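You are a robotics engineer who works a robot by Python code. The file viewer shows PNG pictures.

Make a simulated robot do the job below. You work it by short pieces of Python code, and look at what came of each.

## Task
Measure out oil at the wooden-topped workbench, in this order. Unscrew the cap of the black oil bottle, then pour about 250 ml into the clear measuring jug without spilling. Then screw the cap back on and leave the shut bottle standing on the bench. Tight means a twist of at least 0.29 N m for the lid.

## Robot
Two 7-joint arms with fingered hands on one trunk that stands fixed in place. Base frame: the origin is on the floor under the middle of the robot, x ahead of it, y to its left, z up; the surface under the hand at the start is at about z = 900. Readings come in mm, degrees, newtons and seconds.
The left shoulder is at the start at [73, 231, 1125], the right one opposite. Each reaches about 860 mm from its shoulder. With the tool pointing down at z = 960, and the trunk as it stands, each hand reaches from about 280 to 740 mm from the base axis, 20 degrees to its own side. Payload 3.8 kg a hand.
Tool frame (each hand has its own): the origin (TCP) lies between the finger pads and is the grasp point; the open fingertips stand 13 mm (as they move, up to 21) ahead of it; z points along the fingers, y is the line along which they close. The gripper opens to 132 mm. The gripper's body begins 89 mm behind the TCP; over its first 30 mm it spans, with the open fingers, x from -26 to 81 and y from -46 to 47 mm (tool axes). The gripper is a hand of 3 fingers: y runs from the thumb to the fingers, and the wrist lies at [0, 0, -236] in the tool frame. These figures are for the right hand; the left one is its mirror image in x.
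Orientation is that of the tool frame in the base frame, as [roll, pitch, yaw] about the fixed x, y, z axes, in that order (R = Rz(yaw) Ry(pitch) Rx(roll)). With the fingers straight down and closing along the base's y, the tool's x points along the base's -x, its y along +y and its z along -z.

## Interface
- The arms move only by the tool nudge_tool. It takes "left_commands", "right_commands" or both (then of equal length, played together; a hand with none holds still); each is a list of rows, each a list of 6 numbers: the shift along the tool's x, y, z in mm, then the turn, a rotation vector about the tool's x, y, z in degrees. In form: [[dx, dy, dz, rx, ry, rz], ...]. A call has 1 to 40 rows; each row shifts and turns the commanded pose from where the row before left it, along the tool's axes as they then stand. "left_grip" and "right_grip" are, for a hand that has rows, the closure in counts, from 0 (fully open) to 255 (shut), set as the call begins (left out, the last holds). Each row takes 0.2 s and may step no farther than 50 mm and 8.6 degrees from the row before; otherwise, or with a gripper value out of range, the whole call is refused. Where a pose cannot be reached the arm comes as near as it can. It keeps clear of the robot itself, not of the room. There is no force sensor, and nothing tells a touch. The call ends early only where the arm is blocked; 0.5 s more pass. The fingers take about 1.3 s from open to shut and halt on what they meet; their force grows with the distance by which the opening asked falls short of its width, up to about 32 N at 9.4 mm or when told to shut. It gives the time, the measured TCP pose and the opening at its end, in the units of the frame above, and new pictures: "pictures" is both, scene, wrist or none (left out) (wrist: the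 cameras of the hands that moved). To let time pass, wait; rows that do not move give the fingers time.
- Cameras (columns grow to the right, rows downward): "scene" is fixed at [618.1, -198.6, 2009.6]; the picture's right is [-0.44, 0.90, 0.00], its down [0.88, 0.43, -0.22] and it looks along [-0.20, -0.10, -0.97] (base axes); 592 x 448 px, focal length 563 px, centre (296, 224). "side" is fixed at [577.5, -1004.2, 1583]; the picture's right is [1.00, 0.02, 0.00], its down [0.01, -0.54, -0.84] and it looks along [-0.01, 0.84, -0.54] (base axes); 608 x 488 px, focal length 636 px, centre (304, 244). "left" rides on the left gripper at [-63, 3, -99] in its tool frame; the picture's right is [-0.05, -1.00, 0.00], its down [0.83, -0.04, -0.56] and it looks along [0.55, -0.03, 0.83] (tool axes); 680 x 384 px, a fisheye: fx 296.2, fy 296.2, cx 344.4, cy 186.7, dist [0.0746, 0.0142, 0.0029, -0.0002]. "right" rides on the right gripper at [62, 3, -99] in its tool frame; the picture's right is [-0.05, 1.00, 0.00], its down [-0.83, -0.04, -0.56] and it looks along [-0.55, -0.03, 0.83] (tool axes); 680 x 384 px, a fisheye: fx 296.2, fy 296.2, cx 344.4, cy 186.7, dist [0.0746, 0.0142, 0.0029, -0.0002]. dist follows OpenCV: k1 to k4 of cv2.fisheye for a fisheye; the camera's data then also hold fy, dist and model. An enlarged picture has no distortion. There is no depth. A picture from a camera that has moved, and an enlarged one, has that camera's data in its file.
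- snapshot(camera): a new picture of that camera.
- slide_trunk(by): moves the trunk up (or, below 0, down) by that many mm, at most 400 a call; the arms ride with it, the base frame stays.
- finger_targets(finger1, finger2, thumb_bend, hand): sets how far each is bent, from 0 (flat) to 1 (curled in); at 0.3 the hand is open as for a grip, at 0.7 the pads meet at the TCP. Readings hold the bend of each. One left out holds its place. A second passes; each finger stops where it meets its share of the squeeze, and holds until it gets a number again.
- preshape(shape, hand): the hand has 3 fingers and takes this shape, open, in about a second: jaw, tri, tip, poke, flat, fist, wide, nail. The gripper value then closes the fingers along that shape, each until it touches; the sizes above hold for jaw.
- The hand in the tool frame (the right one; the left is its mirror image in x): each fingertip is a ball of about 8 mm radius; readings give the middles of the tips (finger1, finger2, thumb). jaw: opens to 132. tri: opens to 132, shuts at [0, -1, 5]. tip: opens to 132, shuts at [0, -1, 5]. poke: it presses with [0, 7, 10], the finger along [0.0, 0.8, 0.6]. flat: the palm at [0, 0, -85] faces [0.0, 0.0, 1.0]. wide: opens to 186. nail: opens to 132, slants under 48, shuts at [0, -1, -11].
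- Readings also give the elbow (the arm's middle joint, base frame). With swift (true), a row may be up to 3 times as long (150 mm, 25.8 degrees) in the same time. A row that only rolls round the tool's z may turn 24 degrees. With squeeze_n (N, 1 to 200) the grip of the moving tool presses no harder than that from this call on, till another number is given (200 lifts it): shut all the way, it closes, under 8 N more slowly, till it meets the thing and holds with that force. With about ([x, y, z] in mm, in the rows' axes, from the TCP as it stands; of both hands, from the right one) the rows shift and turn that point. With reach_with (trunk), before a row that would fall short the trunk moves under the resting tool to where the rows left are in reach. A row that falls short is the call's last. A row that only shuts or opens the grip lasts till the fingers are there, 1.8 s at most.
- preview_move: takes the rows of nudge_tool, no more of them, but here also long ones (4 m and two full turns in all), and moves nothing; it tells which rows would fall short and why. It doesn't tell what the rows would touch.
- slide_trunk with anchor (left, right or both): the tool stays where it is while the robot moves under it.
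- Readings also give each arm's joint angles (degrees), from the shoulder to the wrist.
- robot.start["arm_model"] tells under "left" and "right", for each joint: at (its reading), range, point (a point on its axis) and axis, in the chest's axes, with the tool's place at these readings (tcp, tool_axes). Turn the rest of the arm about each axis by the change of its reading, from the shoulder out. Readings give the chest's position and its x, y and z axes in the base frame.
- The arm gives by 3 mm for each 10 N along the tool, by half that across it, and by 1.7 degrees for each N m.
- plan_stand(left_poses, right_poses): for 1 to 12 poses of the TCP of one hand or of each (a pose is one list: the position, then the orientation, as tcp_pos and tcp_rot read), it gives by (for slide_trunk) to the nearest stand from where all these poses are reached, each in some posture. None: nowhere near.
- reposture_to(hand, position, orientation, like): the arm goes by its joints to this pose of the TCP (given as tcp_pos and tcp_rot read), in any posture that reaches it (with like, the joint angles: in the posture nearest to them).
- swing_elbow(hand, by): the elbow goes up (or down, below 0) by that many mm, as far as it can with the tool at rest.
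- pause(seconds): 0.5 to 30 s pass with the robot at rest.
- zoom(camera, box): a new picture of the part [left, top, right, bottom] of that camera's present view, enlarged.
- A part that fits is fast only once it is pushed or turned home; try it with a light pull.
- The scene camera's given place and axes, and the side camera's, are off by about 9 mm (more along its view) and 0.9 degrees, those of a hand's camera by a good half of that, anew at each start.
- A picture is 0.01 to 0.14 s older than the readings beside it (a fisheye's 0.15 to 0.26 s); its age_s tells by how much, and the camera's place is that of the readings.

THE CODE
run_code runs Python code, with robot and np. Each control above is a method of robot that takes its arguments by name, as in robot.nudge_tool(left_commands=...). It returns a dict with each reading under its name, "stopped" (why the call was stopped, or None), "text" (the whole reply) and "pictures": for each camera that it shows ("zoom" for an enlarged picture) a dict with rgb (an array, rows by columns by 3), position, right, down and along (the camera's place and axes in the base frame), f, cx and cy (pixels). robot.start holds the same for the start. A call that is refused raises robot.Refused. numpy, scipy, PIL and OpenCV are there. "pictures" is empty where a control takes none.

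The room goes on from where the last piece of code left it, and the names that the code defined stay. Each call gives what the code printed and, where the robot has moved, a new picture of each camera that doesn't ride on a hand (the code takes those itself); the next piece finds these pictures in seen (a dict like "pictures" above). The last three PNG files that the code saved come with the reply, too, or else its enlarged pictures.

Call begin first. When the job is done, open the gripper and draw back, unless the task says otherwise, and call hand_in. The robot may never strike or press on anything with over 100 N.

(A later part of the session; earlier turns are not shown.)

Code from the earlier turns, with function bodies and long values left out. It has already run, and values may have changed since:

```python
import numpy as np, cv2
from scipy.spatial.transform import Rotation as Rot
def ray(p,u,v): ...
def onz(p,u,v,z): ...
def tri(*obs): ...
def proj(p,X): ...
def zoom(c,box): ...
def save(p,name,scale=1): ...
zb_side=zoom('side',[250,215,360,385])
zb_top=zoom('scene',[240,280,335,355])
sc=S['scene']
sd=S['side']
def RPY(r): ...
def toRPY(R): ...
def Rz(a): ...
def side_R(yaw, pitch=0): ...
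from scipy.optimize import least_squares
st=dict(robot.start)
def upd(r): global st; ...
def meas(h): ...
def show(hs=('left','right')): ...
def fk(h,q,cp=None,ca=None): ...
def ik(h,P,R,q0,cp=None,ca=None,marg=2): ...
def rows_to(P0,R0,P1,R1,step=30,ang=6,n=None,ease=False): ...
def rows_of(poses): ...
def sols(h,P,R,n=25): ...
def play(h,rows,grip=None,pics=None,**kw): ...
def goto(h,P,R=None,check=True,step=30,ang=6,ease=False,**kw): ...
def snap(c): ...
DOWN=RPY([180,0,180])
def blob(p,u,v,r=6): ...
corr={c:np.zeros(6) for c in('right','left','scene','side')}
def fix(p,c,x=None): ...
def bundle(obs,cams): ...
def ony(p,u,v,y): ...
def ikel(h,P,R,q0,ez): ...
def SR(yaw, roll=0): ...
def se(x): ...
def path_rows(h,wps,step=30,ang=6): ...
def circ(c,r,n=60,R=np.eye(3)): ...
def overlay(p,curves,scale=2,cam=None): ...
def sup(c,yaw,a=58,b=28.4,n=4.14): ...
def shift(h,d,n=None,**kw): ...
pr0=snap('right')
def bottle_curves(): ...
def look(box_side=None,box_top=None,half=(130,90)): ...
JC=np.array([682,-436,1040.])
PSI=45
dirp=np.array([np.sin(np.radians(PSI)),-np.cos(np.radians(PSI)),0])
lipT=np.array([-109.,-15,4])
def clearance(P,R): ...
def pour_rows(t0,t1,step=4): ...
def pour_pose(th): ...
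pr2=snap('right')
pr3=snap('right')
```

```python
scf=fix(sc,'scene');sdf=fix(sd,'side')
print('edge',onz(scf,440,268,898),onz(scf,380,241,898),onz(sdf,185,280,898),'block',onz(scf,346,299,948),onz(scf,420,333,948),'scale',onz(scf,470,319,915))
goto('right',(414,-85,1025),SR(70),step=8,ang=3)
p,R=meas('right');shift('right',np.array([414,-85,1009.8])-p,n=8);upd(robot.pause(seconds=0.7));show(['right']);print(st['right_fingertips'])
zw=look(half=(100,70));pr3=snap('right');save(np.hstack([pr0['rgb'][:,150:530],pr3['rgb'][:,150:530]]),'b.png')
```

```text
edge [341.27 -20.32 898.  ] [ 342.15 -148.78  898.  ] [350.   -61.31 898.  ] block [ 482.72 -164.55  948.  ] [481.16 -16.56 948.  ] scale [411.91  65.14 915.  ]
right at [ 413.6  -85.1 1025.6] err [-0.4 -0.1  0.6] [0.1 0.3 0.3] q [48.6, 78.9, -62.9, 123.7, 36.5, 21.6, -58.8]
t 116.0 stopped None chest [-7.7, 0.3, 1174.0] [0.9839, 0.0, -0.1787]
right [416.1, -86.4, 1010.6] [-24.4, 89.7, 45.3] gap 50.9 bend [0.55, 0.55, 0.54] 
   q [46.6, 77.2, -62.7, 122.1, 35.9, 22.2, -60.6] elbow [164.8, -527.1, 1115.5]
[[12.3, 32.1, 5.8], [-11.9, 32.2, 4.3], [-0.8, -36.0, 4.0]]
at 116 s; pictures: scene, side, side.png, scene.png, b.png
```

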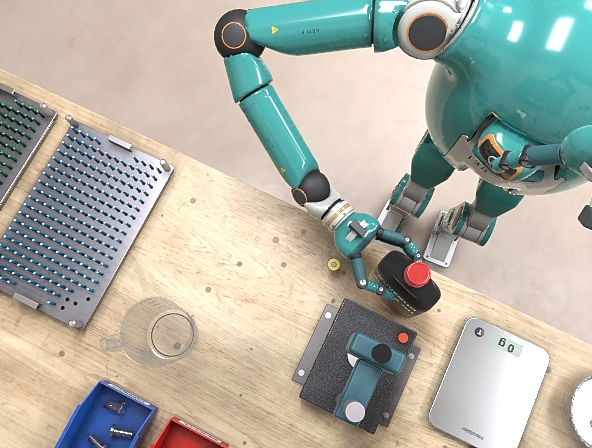

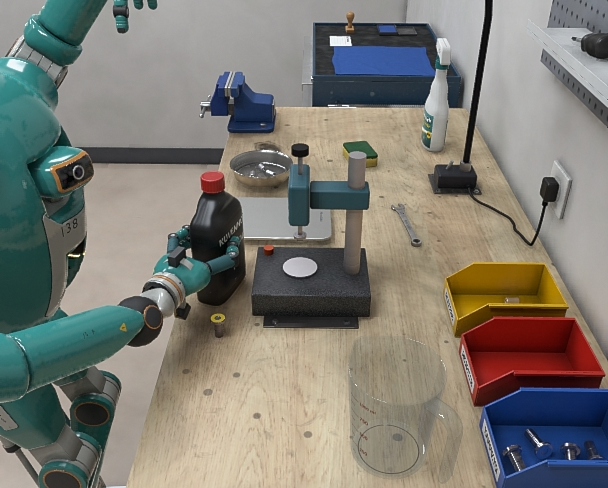

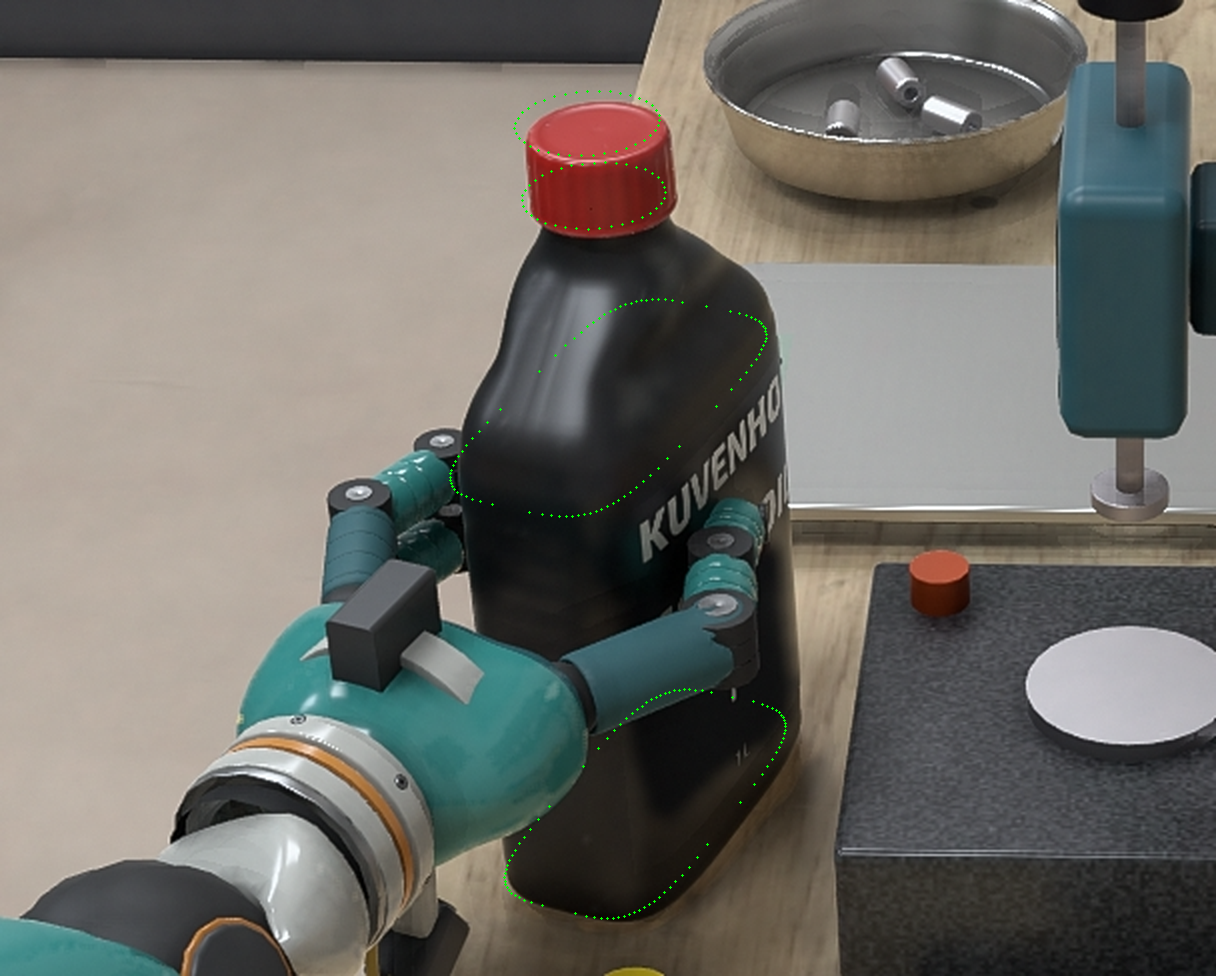

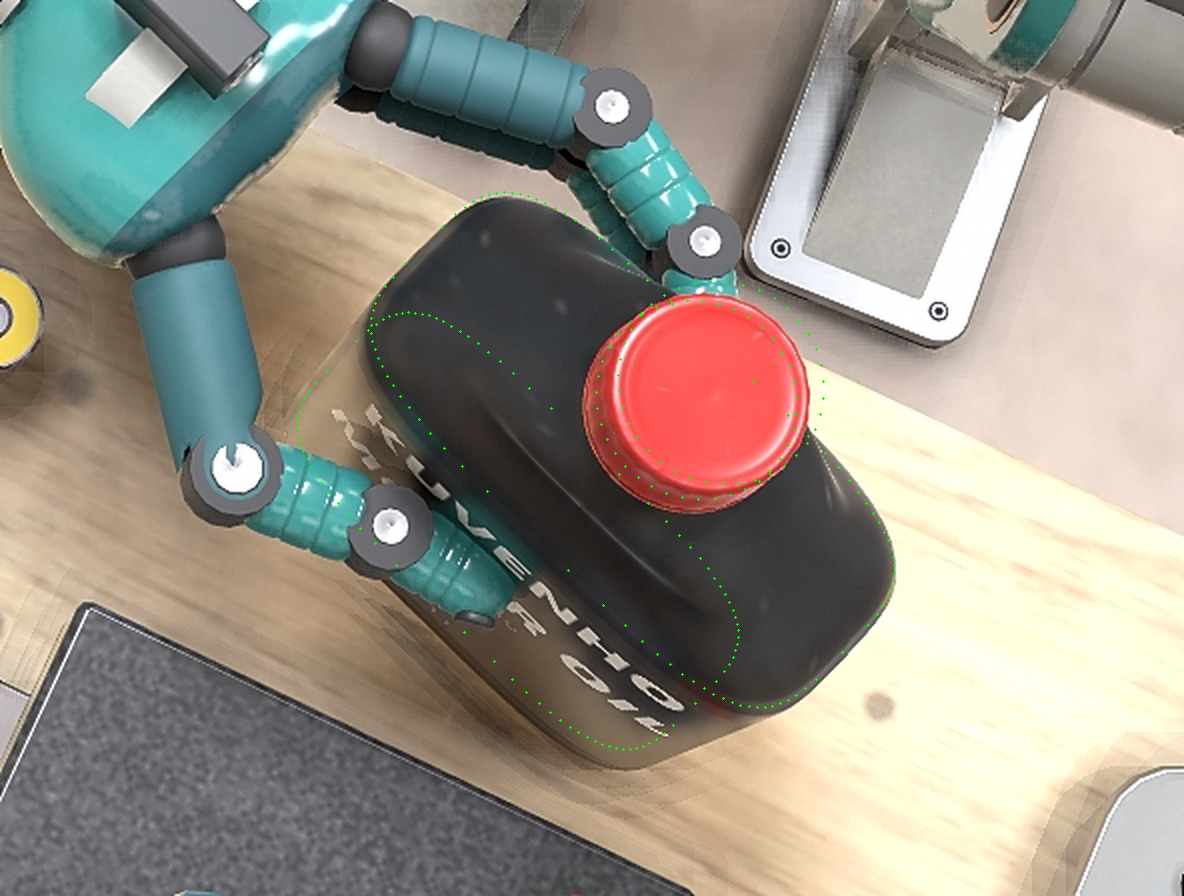

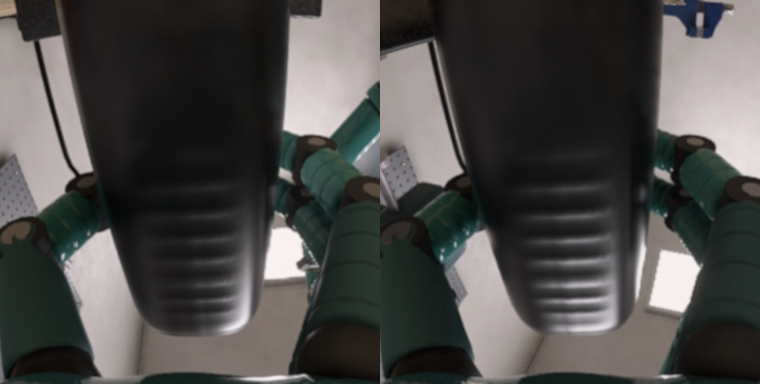

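```python
BS=[182,160,242,208];BT=[394,255,442,292]
def redmask(p):
    a=p['rgb'].astype(float);m=((a[...,0]>1.35*a[...,1]+10)&(a[...,0]>1.35*a[...,2]+10)&(a[...,1]<1.25*a[...,2]+8)).astype(np.uint8)
    m=cv2.morphologyEx(m,cv2.MORPH_CLOSE,np.ones((7,7),np.uint8));n,l,s,c=cv2.connectedComponentsWithStats(m)
    i=1+np.argmax(s[1:,4]);cs,_=cv2.findContours((l==i).astype(np.uint8),cv2.RETR_EXTERNAL,cv2.CHAIN_APPROX_NONE)
    return cv2.convexHull(max(cs,key=len))[:,0,:].astype(float)+.5
ANG=np.linspace(0,2*np.pi,48,endpoint=False);DD=np.stack([np.cos(ANG),np.sin(ANG)])
def fitcap(views,x0,size=None):
    H=[(redmask(p)@DD).max(0) for p,c in views]
    def model(x):
        r,h=size if size else x[3:5]
        return np.vstack([circ(x[:3],r-1.2),circ(x[:3]-[0,0,1.5],r-.2),circ(x[:3]-[0,0,h],r)])
    def f(x):
        M=model(x);return np.concatenate([((proj(fix(p,c),M)@DD).max(0)-h)/p['f']*np.linalg.norm(x[:3]-p['position']) for (p,c),h in zip(views,H)])
    s=least_squares(f,np.r_[x0,19,21] if not size else np.array(x0,float),loss='soft_l1',f_scale=.4)
    return s.x,np.sqrt(np.mean(s.fun**2))
print('orig',fitcap([(zb_side,'side'),(zb_top,'scene')],[568,-250,1121]))
print('held',fitcap([(zoom('side',BS),'side'),(zoom('scene',BT),'scene')],[418,-84,1121]))
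play('right',[[0]*6],grip=125);upd(robot.pause(seconds=0.7))
a,b=zoom('side',BS),zoom('scene',BT)
print('free',fitcap([(a,'side'),(b,'scene')],[418,-84,1121]));show(['right'])
save(a,'a.png');save(b,'b.png')
```

```text
orig (array([ 567.45, -249.27, 1120.48,   19.61,   21.2 ]), np.float64(0.3072697530826171))
held (array([ 419.6 ,  -83.84, 1120.29,   19.45,   21.13]), np.float64(0.17043000129047242))
free (array([ 421.19,  -83.06, 1119.9 ,   19.46,   21.04]), np.float64(0.1587703708131079))
t 117.9 stopped None chest [-7.9, 0.3, 1174.0] [0.984, 0.0, -0.1784]
right [416.1, -86.4, 1010.4] [-23.0, 89.6, 46.5] gap 67.0 bend [0.5, 0.5, 0.49] 
   q [46.6, 77.1, -62.7, 122.0, 35.9, 22.3, -60.6] elbow [161.4, -527.4, 1116.5]
at 118 s; pictures: scene, side, a.png, b.png
```

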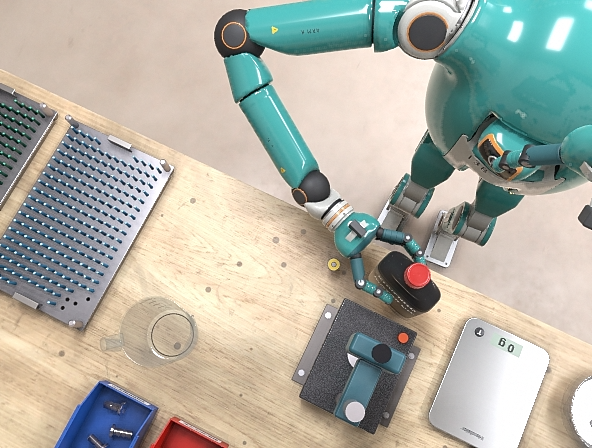

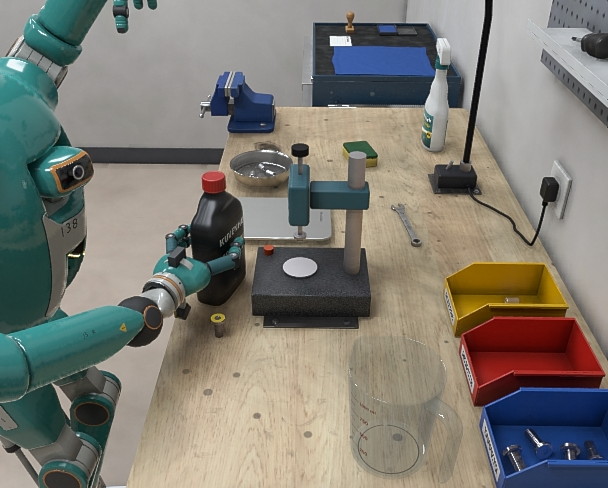

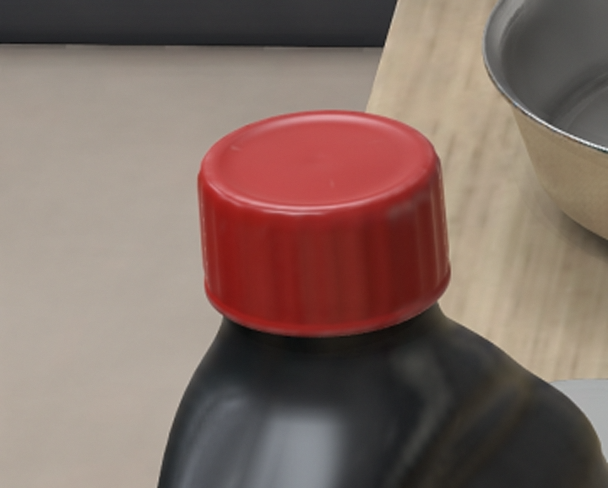

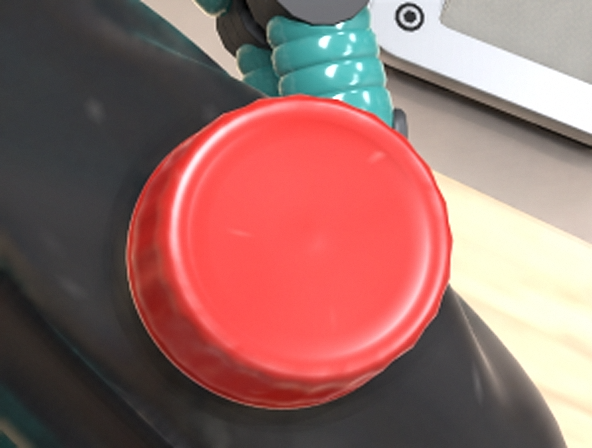

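```python
shift('right',(3.2,-1.1,0),n=2)
play('right',[[0]*6],grip=255);upd(robot.pause(seconds=0.7));show(['right']);print(st['right_fingertips'])
cp,e=fitcap([(zoom('side',BS),'side'),(zoom('scene',BT),'scene')],[418,-84,1121]);print(cp,e)
CAP=cp[:3].copy();pr0=snap('right')
goto('left',(380,-50,1280),DOWN)
goto('left',(CAP[0],CAP[1],1180),DOWN,grip=90);show(['left'])
save(snap('left'),'a.png',1.5)
```

```text
t 120.5 stopped None chest [-7.9, 0.4, 1174.0] [0.9839, 0.0, -0.1785]
right [417.2, -86.4, 1010.7] [-28.4, 89.6, 41.2] gap 51.6 bend [0.54, 0.54, 0.55] 
   q [47.1, 77.0, -63.1, 121.5, 35.5, 22.6, -60.0] elbow [166.0, -528.4, 1119.0]
[[12.1, 33.9, 4.4], [-11.9, 34.0, 4.5], [0.4, -33.0, 3.1]]
[ 421.37  -83.32 1119.88   19.46   21.03] 0.15954906378587075
left at [ 380.7  -50.8 1279.4] err [ 0.7 -0.8 -0.6] [ 0.1  0.3 -0. ] q [140.4, 31.7, -79.3, 67.3, -50.5, 105.7, -18.3]
left at [ 423.8  -82.9 1181.1] err [2.4 0.4 1.1] [-0.1 -0.7 -0. ] q [134.4, 26.6, -85.2, 69.1, -55.3, 94.3, -19.1]
t 123.3 stopped None chest [-6.2, -1.2, 1173.2] [0.9828, 0.0, -0.1849]
left [423.8, -82.9, 1181.1] [-179.9, 0.7, 180.0] gap 84.6 bend [0.46, 0.46, 0.43] 
   q [134.4, 26.6, -85.2, 69.1, -55.3, 94.3, -19.1] elbow [301.3, 188.0, 1377.4]
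at 123 s; pictures: scene, side, a.png
```

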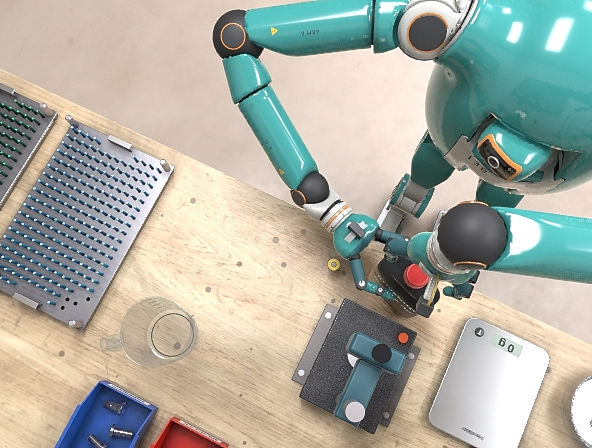

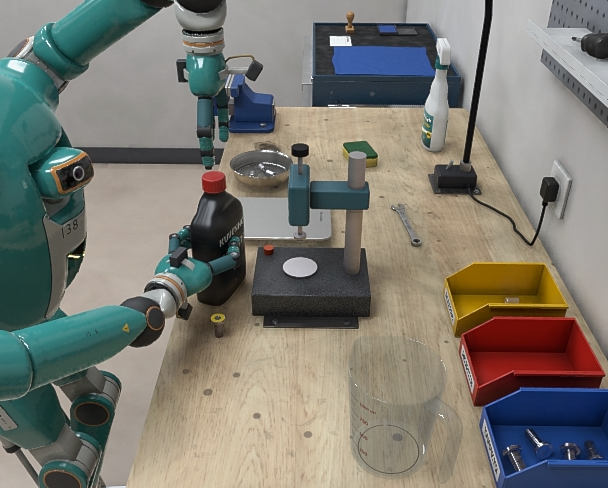

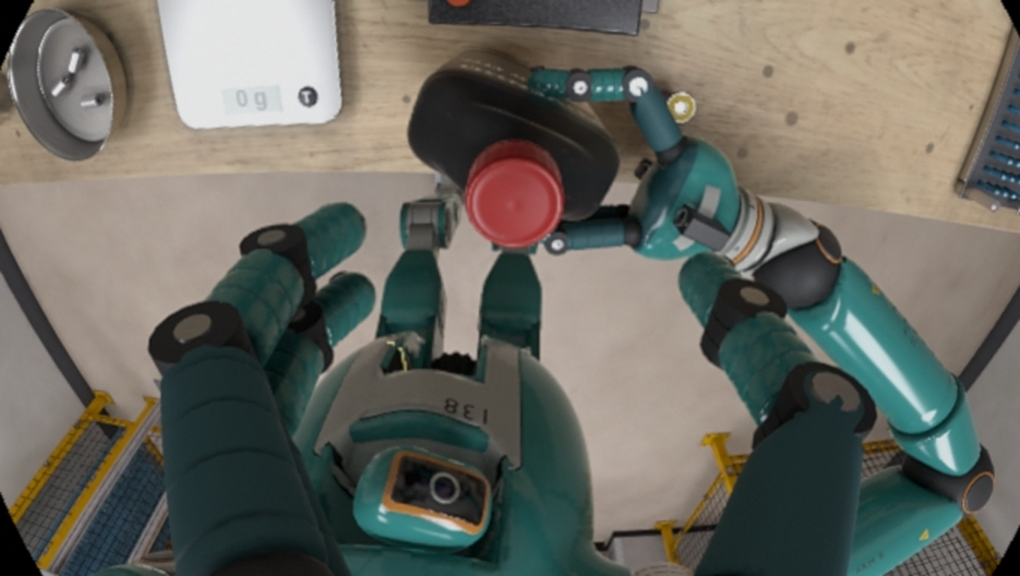

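```python
def settle(h,P,R,tol=0.5,n=3):
    for i in range(n):
        p,Rm=meas(h);d=np.array(P)-p;rv=np.degrees(Rot.from_matrix(Rm.T@R).as_rotvec())
        if np.linalg.norm(d)<tol and np.linalg.norm(rv)<0.25: break
        play(h,rows_to(p,Rm,P,R,5,2)+[[0]*6]);upd(robot.pause(seconds=0.5))
    p,Rm=meas(h);print(h,'at',p,'err',(p-P).round(1),np.degrees(Rot.from_matrix(Rm@R.T).as_rotvec()).round(1),'q',st[h+'_joint angles'])
def yawL():
    R=meas('left')[1]@DOWN.T;return np.degrees(np.arctan2(R[1,0],R[0,0]))
def spin(a,step=15,dz=0,**kw): # a>0: counter-clockwise seen from above; dz up
    n=max(1,int(np.ceil(abs(a)/step)));return play('left',[[0,0,-dz/n,0,0,-a/n]]*n,**kw)
lv=[]
upd(robot.pause(seconds=0.5));lv.append(snap('left'))
settle('left',np.array([CAP[0],CAP[1],1140]),DOWN);lv.append(snap('left'))
for a in (85,85,-85*3,-50):
    spin(a);upd(robot.pause(seconds=0.6));lv.append(snap('left'));print(st['left_tcp_pos'],st['left_tcp_rot'],st['left_joint angles'],st['chest position'])
save(np.vstack([np.hstack([p['rgb'][:,120:570] for p in lv[i:i+3]]) for i in (0,3)]),'a.png')
```

```text
left at [ 420.8  -83.8 1141.3] err [-0.6 -0.5  1.3] [0.2 0.  0.1] q [131.2, 26.7, -86.2, 73.8, -57.1, 90.2, -16.8]
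[420.8, -84.0, 1141.4] [-180.0, 0.1, -95.1] [139.9, 26.4, -99.8, 74.0, -45.4, 82.7, 62.3] [-5.7, -1.3, 1171.3]
[421.2, -83.5, 1142.3] [-179.7, 0.0, -9.9] [150.7, 22.9, -117.3, 73.7, -28.4, 75.6, 137.5] [-4.3, -1.1, 1171.1]
[421.1, -83.7, 1142.1] [179.7, -0.1, 94.9] [124.3, 25.7, -74.5, 74.1, -66.9, 97.2, -97.8] [-5.5, -0.7, 1171.9]
[421.2, -85.3, 1142.1] [-180.0, -0.3, 44.8] [120.8, 24.4, -69.6, 73.8, -71.1, 100.5, -146.8] [-6.5, -0.3, 1173.8]
at 139 s; pictures: scene, side, a.png
```

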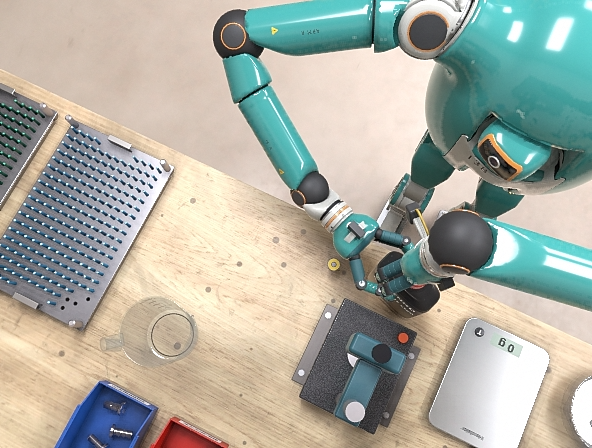

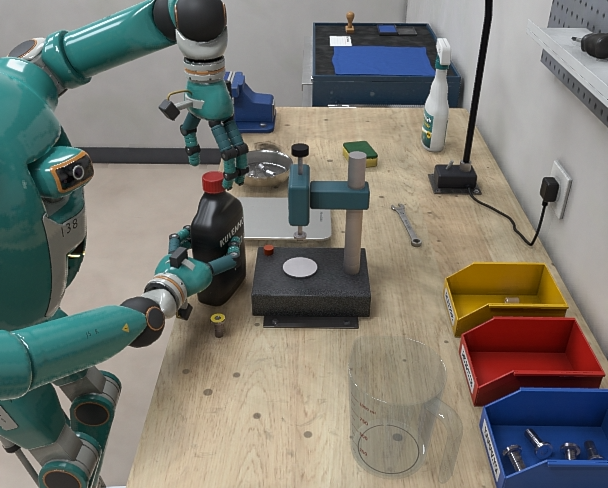

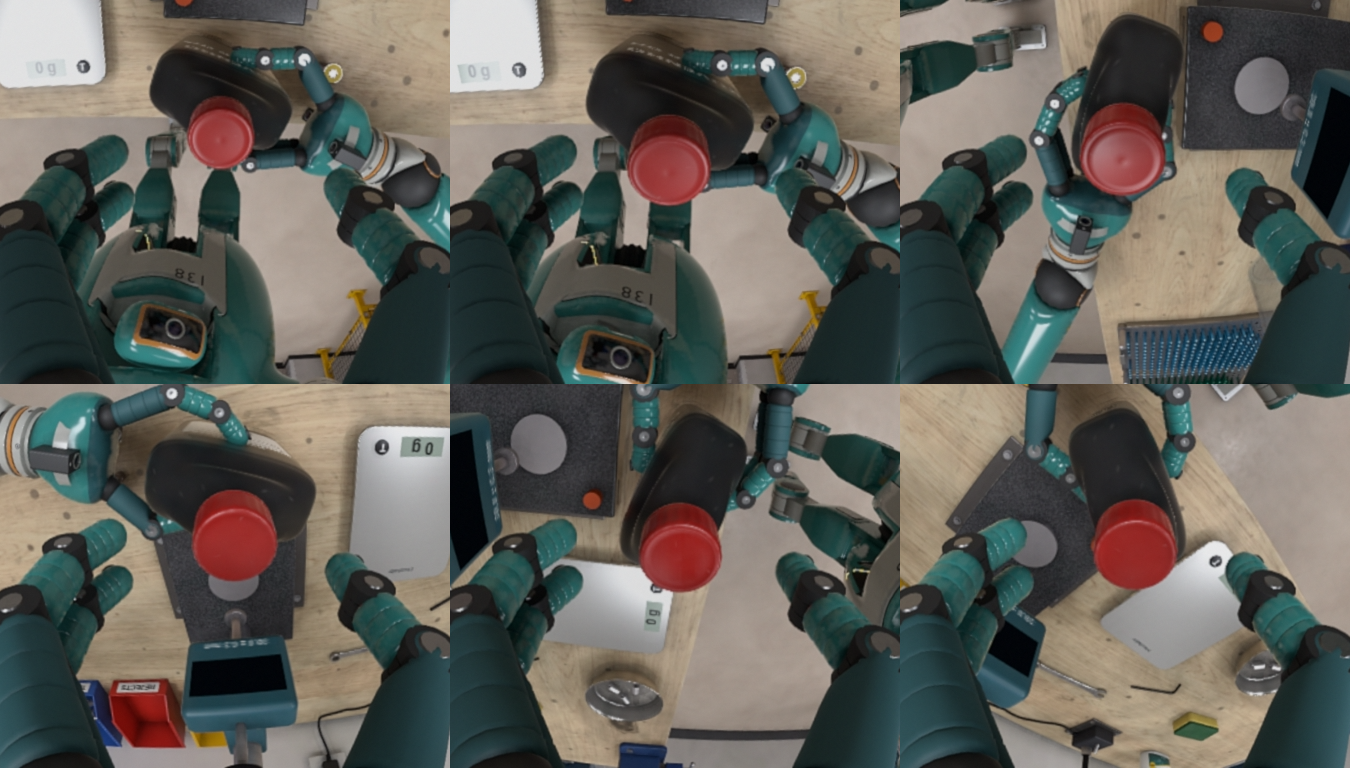

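```python
def capmodel(c,r=19.45,h=21.05,R=np.eye(3)):
    c=np.array(c);return np.vstack([circ(c,r-1.2,R=R),circ(c-1.5*R[:,2],r-.2,R=R),circ(c-h*R[:,2],r,R=R)])
def redmask2(p):
    q=dict(p);im=p['rgb'].copy();im[:, :250]=0;im[:,440:]=0;im[:70]=0;q['rgb']=im;return redmask(q)
HL=[(redmask2(p)@DD).max(0) for p in lv]
def f(x):
    M=capmodel(x[:3]);res=[(proj(fix(p,'left',x[3:9]),M)@DD).max(0)-h-x[9] for p,h in zip(lv,HL)]
    return np.r_[np.concatenate(res)/3,x[3:6]/3,x[6:9]/.4,x[9]/0.5]
s=least_squares(f,np.r_[CAP,np.zeros(7)]);print(s.x,[np.abs(r_).mean().round(2)*3 for r_ in s.fun[:48*6].reshape(6,48)])
corr['left']=s.x[3:9];CAPL=s.x[:3].copy();print(CAPL-CAP)
for p,h in zip(lv,HL):
    s2=least_squares(lambda y:(proj(fix(p,'left'),capmodel([y[0],y[1],CAPL[2]]))@DD).max(0)-h-s.x[9],CAPL[:2]);print(s2.x,p['tcp'][0])
zl=zoom('side',[160,100,270,200]);p,R=meas('left')
save(overlay(zl,[circ(p+R@t,8,20,np.stack([sd['right'],sd['down'],sd['along']],1)) for t in st['left_fingertips']]+[capmodel(CAP)],2,'side'),'a.png')
```

```text
[ 418.62  -79.32 1129.31   -0.72   -2.74   -2.32   -0.04   -0.22   -0.16
    0.08] [np.float64(0.48), np.float64(0.51), np.float64(0.48), np.float64(1.2000000000000002), np.float64(1.17), np.float64(1.7399999999999998)]
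[-2.75  4.    9.43]
[418.89 -79.59] [ 423.7  -82.8 1181.2]
[418.47 -79.17] [ 420.8  -83.8 1141.3]
[418.55 -79.52] [ 420.8  -84.  1141.4]
[418.4  -78.46] [ 421.2  -83.5 1142.3]
[418.05 -78.67] [ 421.1  -83.7 1142.1]
[419.23 -80.57] [ 421.2  -85.3 1142.1]
at 139 s; pictures: a.png
```

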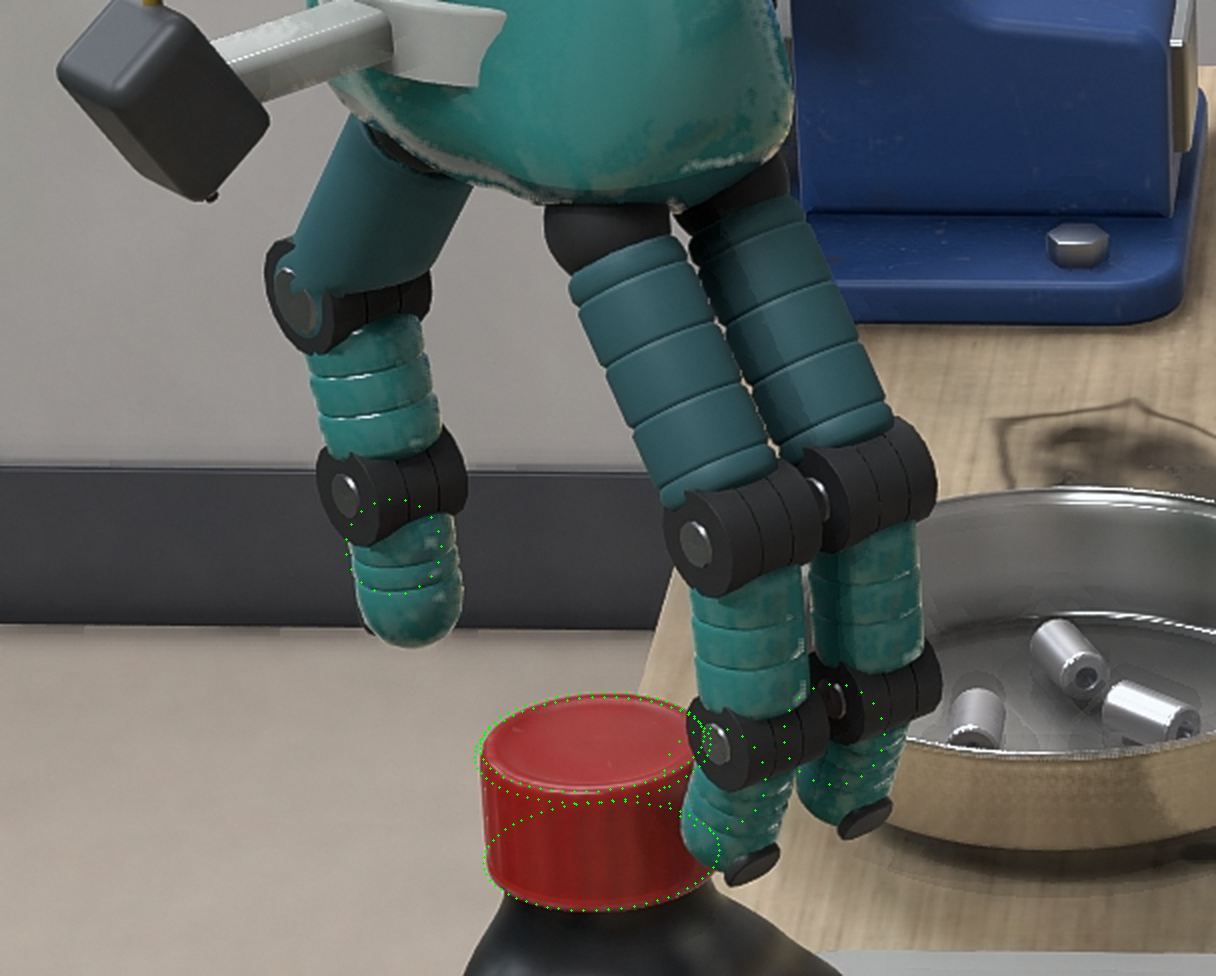

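```python
def cap_in_tool(p,ztop=None):
    h=(redmask2(p)@DD).max(0);P,R=p['tcp'];q=fix(p,'left')
    if ztop is None: s2=least_squares(lambda y:(proj(q,capmodel(P+R@y))@DD).max(0)-h,[0,0,0],loss='soft_l1');return s2.x
    s2=least_squares(lambda y:(proj(q,capmodel(P+R@[y[0],y[1],ztop]))@DD).max(0)-h,[0,0],loss='soft_l1');return s2.x
YL=lambda a:Rz(a)@DOWN
settle('left',np.array([CAPL[0],CAPL[1],1140]),YL(-135))
pl=snap('left');print(cap_in_tool(pl))
settle('left',np.array([CAPL[0],CAPL[1],1124.5]),YL(-135))
pl=snap('left');print(cap_in_tool(pl))
play('left',[[0]*6],grip=150);show(['left']);print(st['left_fingertips'])
pl=snap('left');print(cap_in_tool(pl));save(pl,'b.png',1.5)
zl=zoom('side',[165,130,265,210]);save(zl,'a.png',1.5)
```

```text
left at [ 419.6  -80.  1141.4] err [ 1.  -0.7  1.4] [ 0.   0.1 -0.2] q [120.3, 25.2, -69.3, 75.0, -70.8, 100.5, -146.5]
[-0.59 -1.53 11.61]
left at [ 419.4  -79.7 1125. ] err [ 0.8 -0.4  0.5] [-0.4 -0.5 -0.3] q [118.9, 25.7, -69.8, 77.6, -72.2, 98.6, -145.3]
[-0.28 -0.65 -3.53]
t 147.8 stopped None chest [-6.5, -0.3, 1173.8] [0.9838, 0.0, -0.1795]
left [419.4, -79.7, 1124.9] [179.4, -0.1, 44.7] gap 53.5 bend [0.54, 0.54, 0.53] 
   q [118.9, 25.7, -69.8, 77.6, -72.2, 98.6, -145.3] elbow [337.6, 205.5, 1306.0]
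[[-12.4, 35.2, 5.9], [12.2, 34.8, 5.4], [0.0, -36.8, 3.8]]
[-0.29 -0.73 -3.57]
at 148 s; pictures: scene, side, b.png, a.png
```

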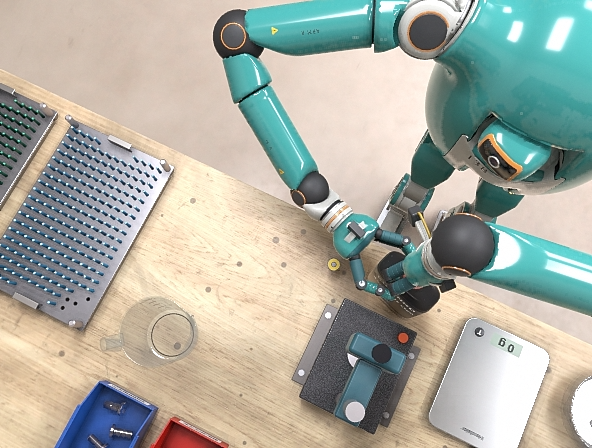

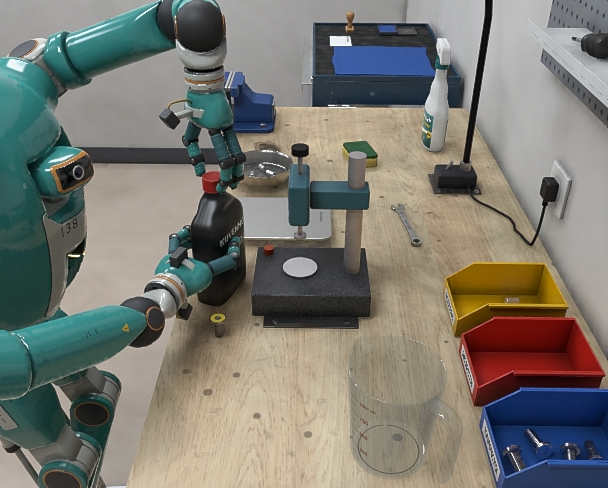

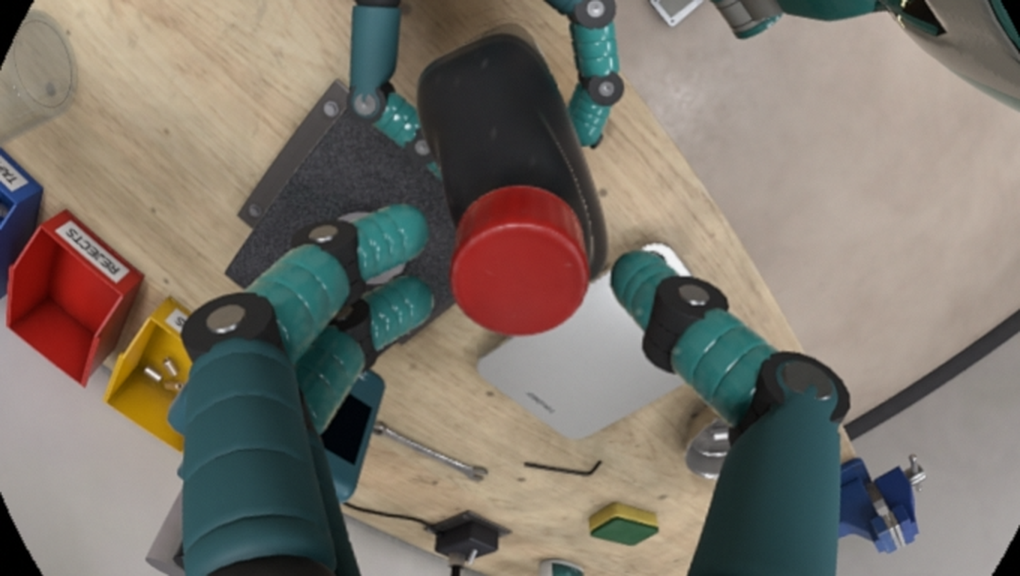

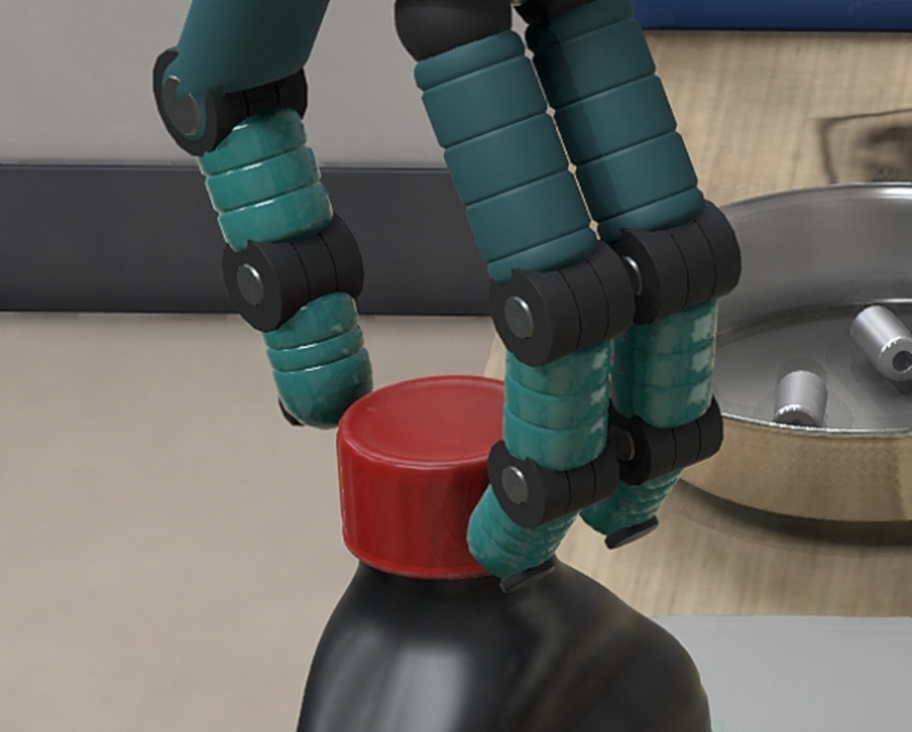

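```python
play('left',[[-0.2,-0.5,1.0,0,0,0],[0]*6])
play('left',[[0]*6],grip=255);upd(robot.pause(seconds=0.7));show();print(st['left_fingertips'])
LB=[270,105,425,235]
def state(tag=''):
    print(tag,'L',st['left_tcp_pos'],'yaw',round(yawL(),1),'q7',st['left_joint angles'][6],'gap',st['left_finger_gap'],st['left_fingertips'],'| R',st['right_tcp_pos'],st['right_finger_gap'],st['right_fingertips'])
ims=[zoom('left',LB)['rgb']];rims=[snap('right')['rgb'][:,150:530]];state('closed')
for k in range(3):
    spin(10,step=3.4,dz=0.08);upd(robot.pause(seconds=0.5));state(k);ims.append(zoom('left',LB)['rgb']);rims.append(snap('right')['rgb'][:,150:530])
save(np.vstack([np.hstack(ims[:2]),np.hstack(ims[2:])]),'a.png');save(np.hstack(rims),'b.png');save(zoom('side',[165,130,265,210]),'c.png')
```

```text
t 150.7 stopped None chest [-6.4, -0.3, 1173.8] [0.9837, 0.0, -0.1797]
left [419.5, -80.7, 1123.8] [179.3, -0.1, 44.7] gap 31.2 bend [0.62, 0.62, 0.6] 
   q [118.7, 25.7, -69.9, 77.9, -72.3, 98.4, -145.2] elbow [337.6, 204.2, 1305.5]
right [417.3, -86.7, 1010.6] [-22.5, 89.5, 47.2] gap 51.4 bend [0.55, 0.55, 0.55] 
   q [48.9, 77.6, -65.3, 121.6, 38.3, 23.3, -62.5] elbow [167.5, -531.2, 1121.4]
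[[-11.5, 22.0, 4.8], [11.5, 21.4, 4.8], [0.5, -24.0, 3.0]]
closed L [419.5, -80.7, 1123.8] yaw -135.3 q7 -145.2 gap 31.2 [[-11.5, 22.0, 4.8], [11.5, 21.4, 4.8], [0.5, -24.0, 3.0]] | R [417.3, -86.7, 1010.6] 51.4 [[12.1, 33.9, 4.4], [-11.9, 34.0, 4.5], [-0.4, -34.0, 4.3]]
0 L [418.2, -79.8, 1124.0] yaw -126.3 q7 -136.3 gap 31.3 [[-11.5, 22.0, 4.8], [12.3, 22.8, 5.0], [0.5, -24.0, 3.0]] | R [416.5, -86.1, 1009.9] 51.6 [[11.8, 33.2, 4.5], [-12.2, 33.0, 5.0], [0.2, -35.0, 3.4]]
1 L [418.3, -79.3, 1124.0] yaw -116.1 q7 -126.2 gap 31.3 [[-11.5, 22.0, 4.8], [11.6, 22.5, 4.4], [0.5, -24.0, 3.0]] | R [416.3, -86.9, 1010.4] 51.3 [[11.8, 33.2, 4.5], [-12.2, 33.0, 5.0], [0.2, -35.0, 3.4]]
2 L [417.6, -79.8, 1123.1] yaw -105.5 q7 -115.8 gap 31.3 [[-11.5, 22.0, 4.8], [11.6, 22.5, 4.4], [0.5, -24.0, 3.0]] | R [416.2, -87.0, 1010.3] 51.0 [[11.8, 33.2, 4.5], [-12.2, 33.0, 5.0], [0.2, -35.0, 3.4]]
at 156 s; pictures: scene, side, a.png, b.png, c.png
```

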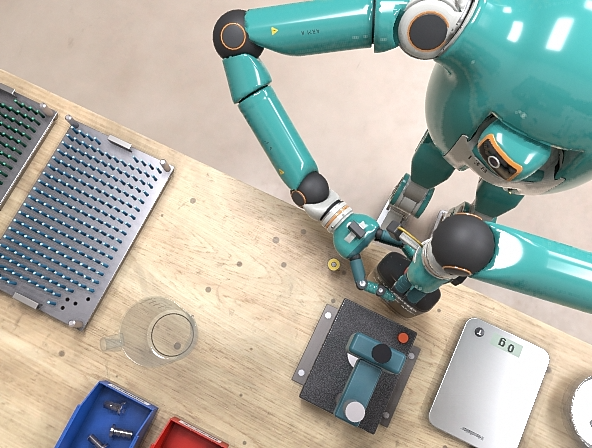

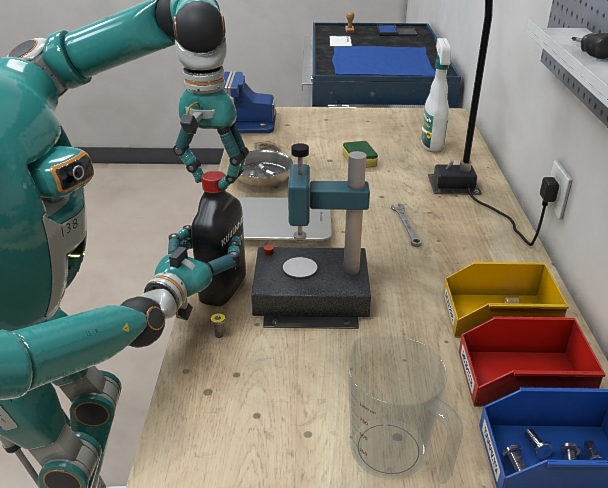

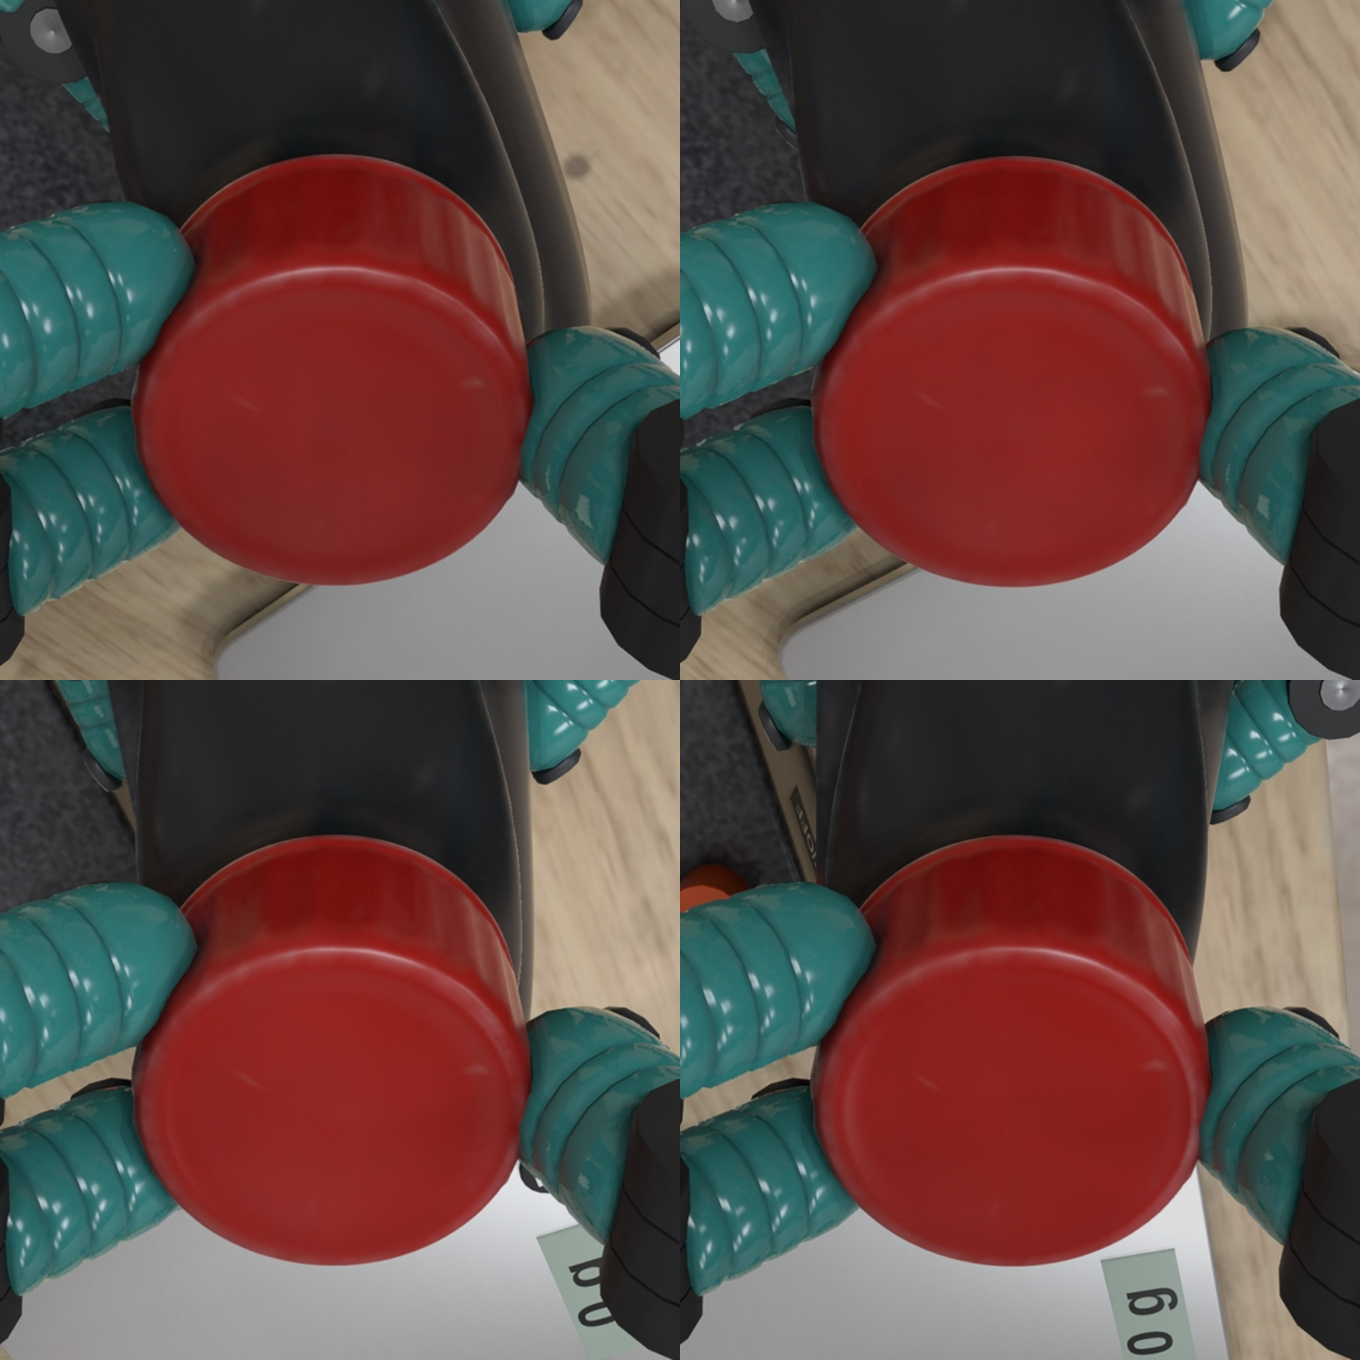

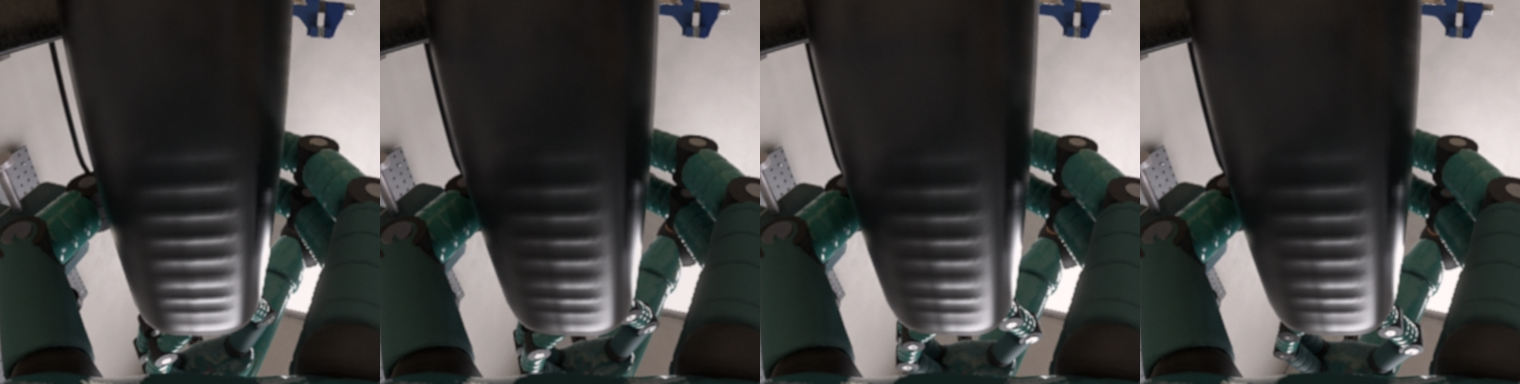

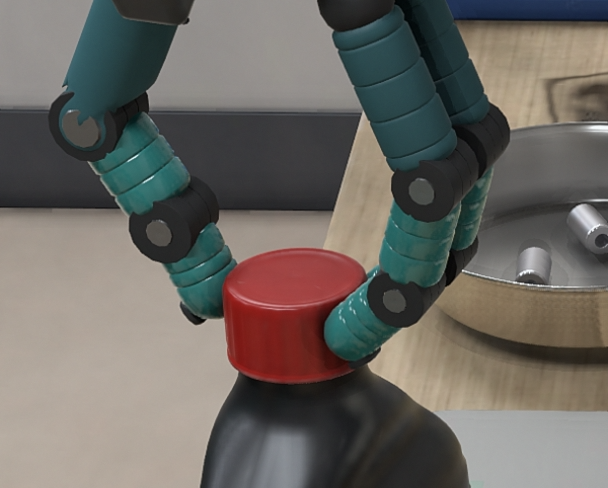

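```python
SB=[188,163,240,205]
tot=30;sims=[zoom('side',SB)];lims=[]
for k in range(3):
    spin(90,step=9,dz=0.8);tot+=90;upd(robot.pause(seconds=0.5));state(tot);sims.append(zoom('side',SB));lims.append(zoom('left',LB)['rgb']);pl=snap('left');print(cap_in_tool(pl))
def grid(ims,n=2):
    ims=[i['rgb'] if isinstance(i,dict) else i for i in ims]
    while len(ims)%n: ims.append(ims[0]*0)
    return np.vstack([np.hstack(ims[i:i+n]) for i in range(0,len(ims),n)])
save(grid(sims),'a.png');save(grid(lims,3),'b.png',0.7)
```

```text
120 L [417.2, -79.8, 1125.7] yaw -15.2 q7 -28.8 gap 31.3 [[-11.5, 22.0, 4.8], [11.6, 22.5, 4.4], [0.5, -24.0, 3.0]] | R [416.2, -86.8, 1010.6] 50.9 [[11.8, 33.2, 4.5], [-12.2, 33.0, 5.0], [0.2, -35.0, 3.4]]
[ 0.56  2.1  -3.35]
210 L [418.0, -79.2, 1124.8] yaw 74.6 q7 54.8 gap 31.3 [[-11.5, 22.0, 4.8], [11.6, 22.5, 4.4], [0.5, -24.0, 3.0]] | R [416.6, -87.1, 1010.5] 51.6 [[11.7, 34.0, 4.8], [-11.2, 33.9, 3.6], [0.5, -34.2, 4.0]]
[-0.55 -0.19 -5.71]
300 L [418.6, -79.5, 1128.3] yaw 164.7 q7 134.9 gap 31.3 [[-11.5, 22.0, 4.8], [11.6, 22.5, 4.4], [0.5, -24.0, 3.0]] | R [416.8, -87.2, 1010.3] 51.6 [[11.7, 34.0, 4.8], [-11.2, 33.9, 3.6], [0.5, -34.2, 4.0]]
[-0.16 -2.39 -4.3 ]
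at 165 s; pictures: scene, side, a.png, b.png
```

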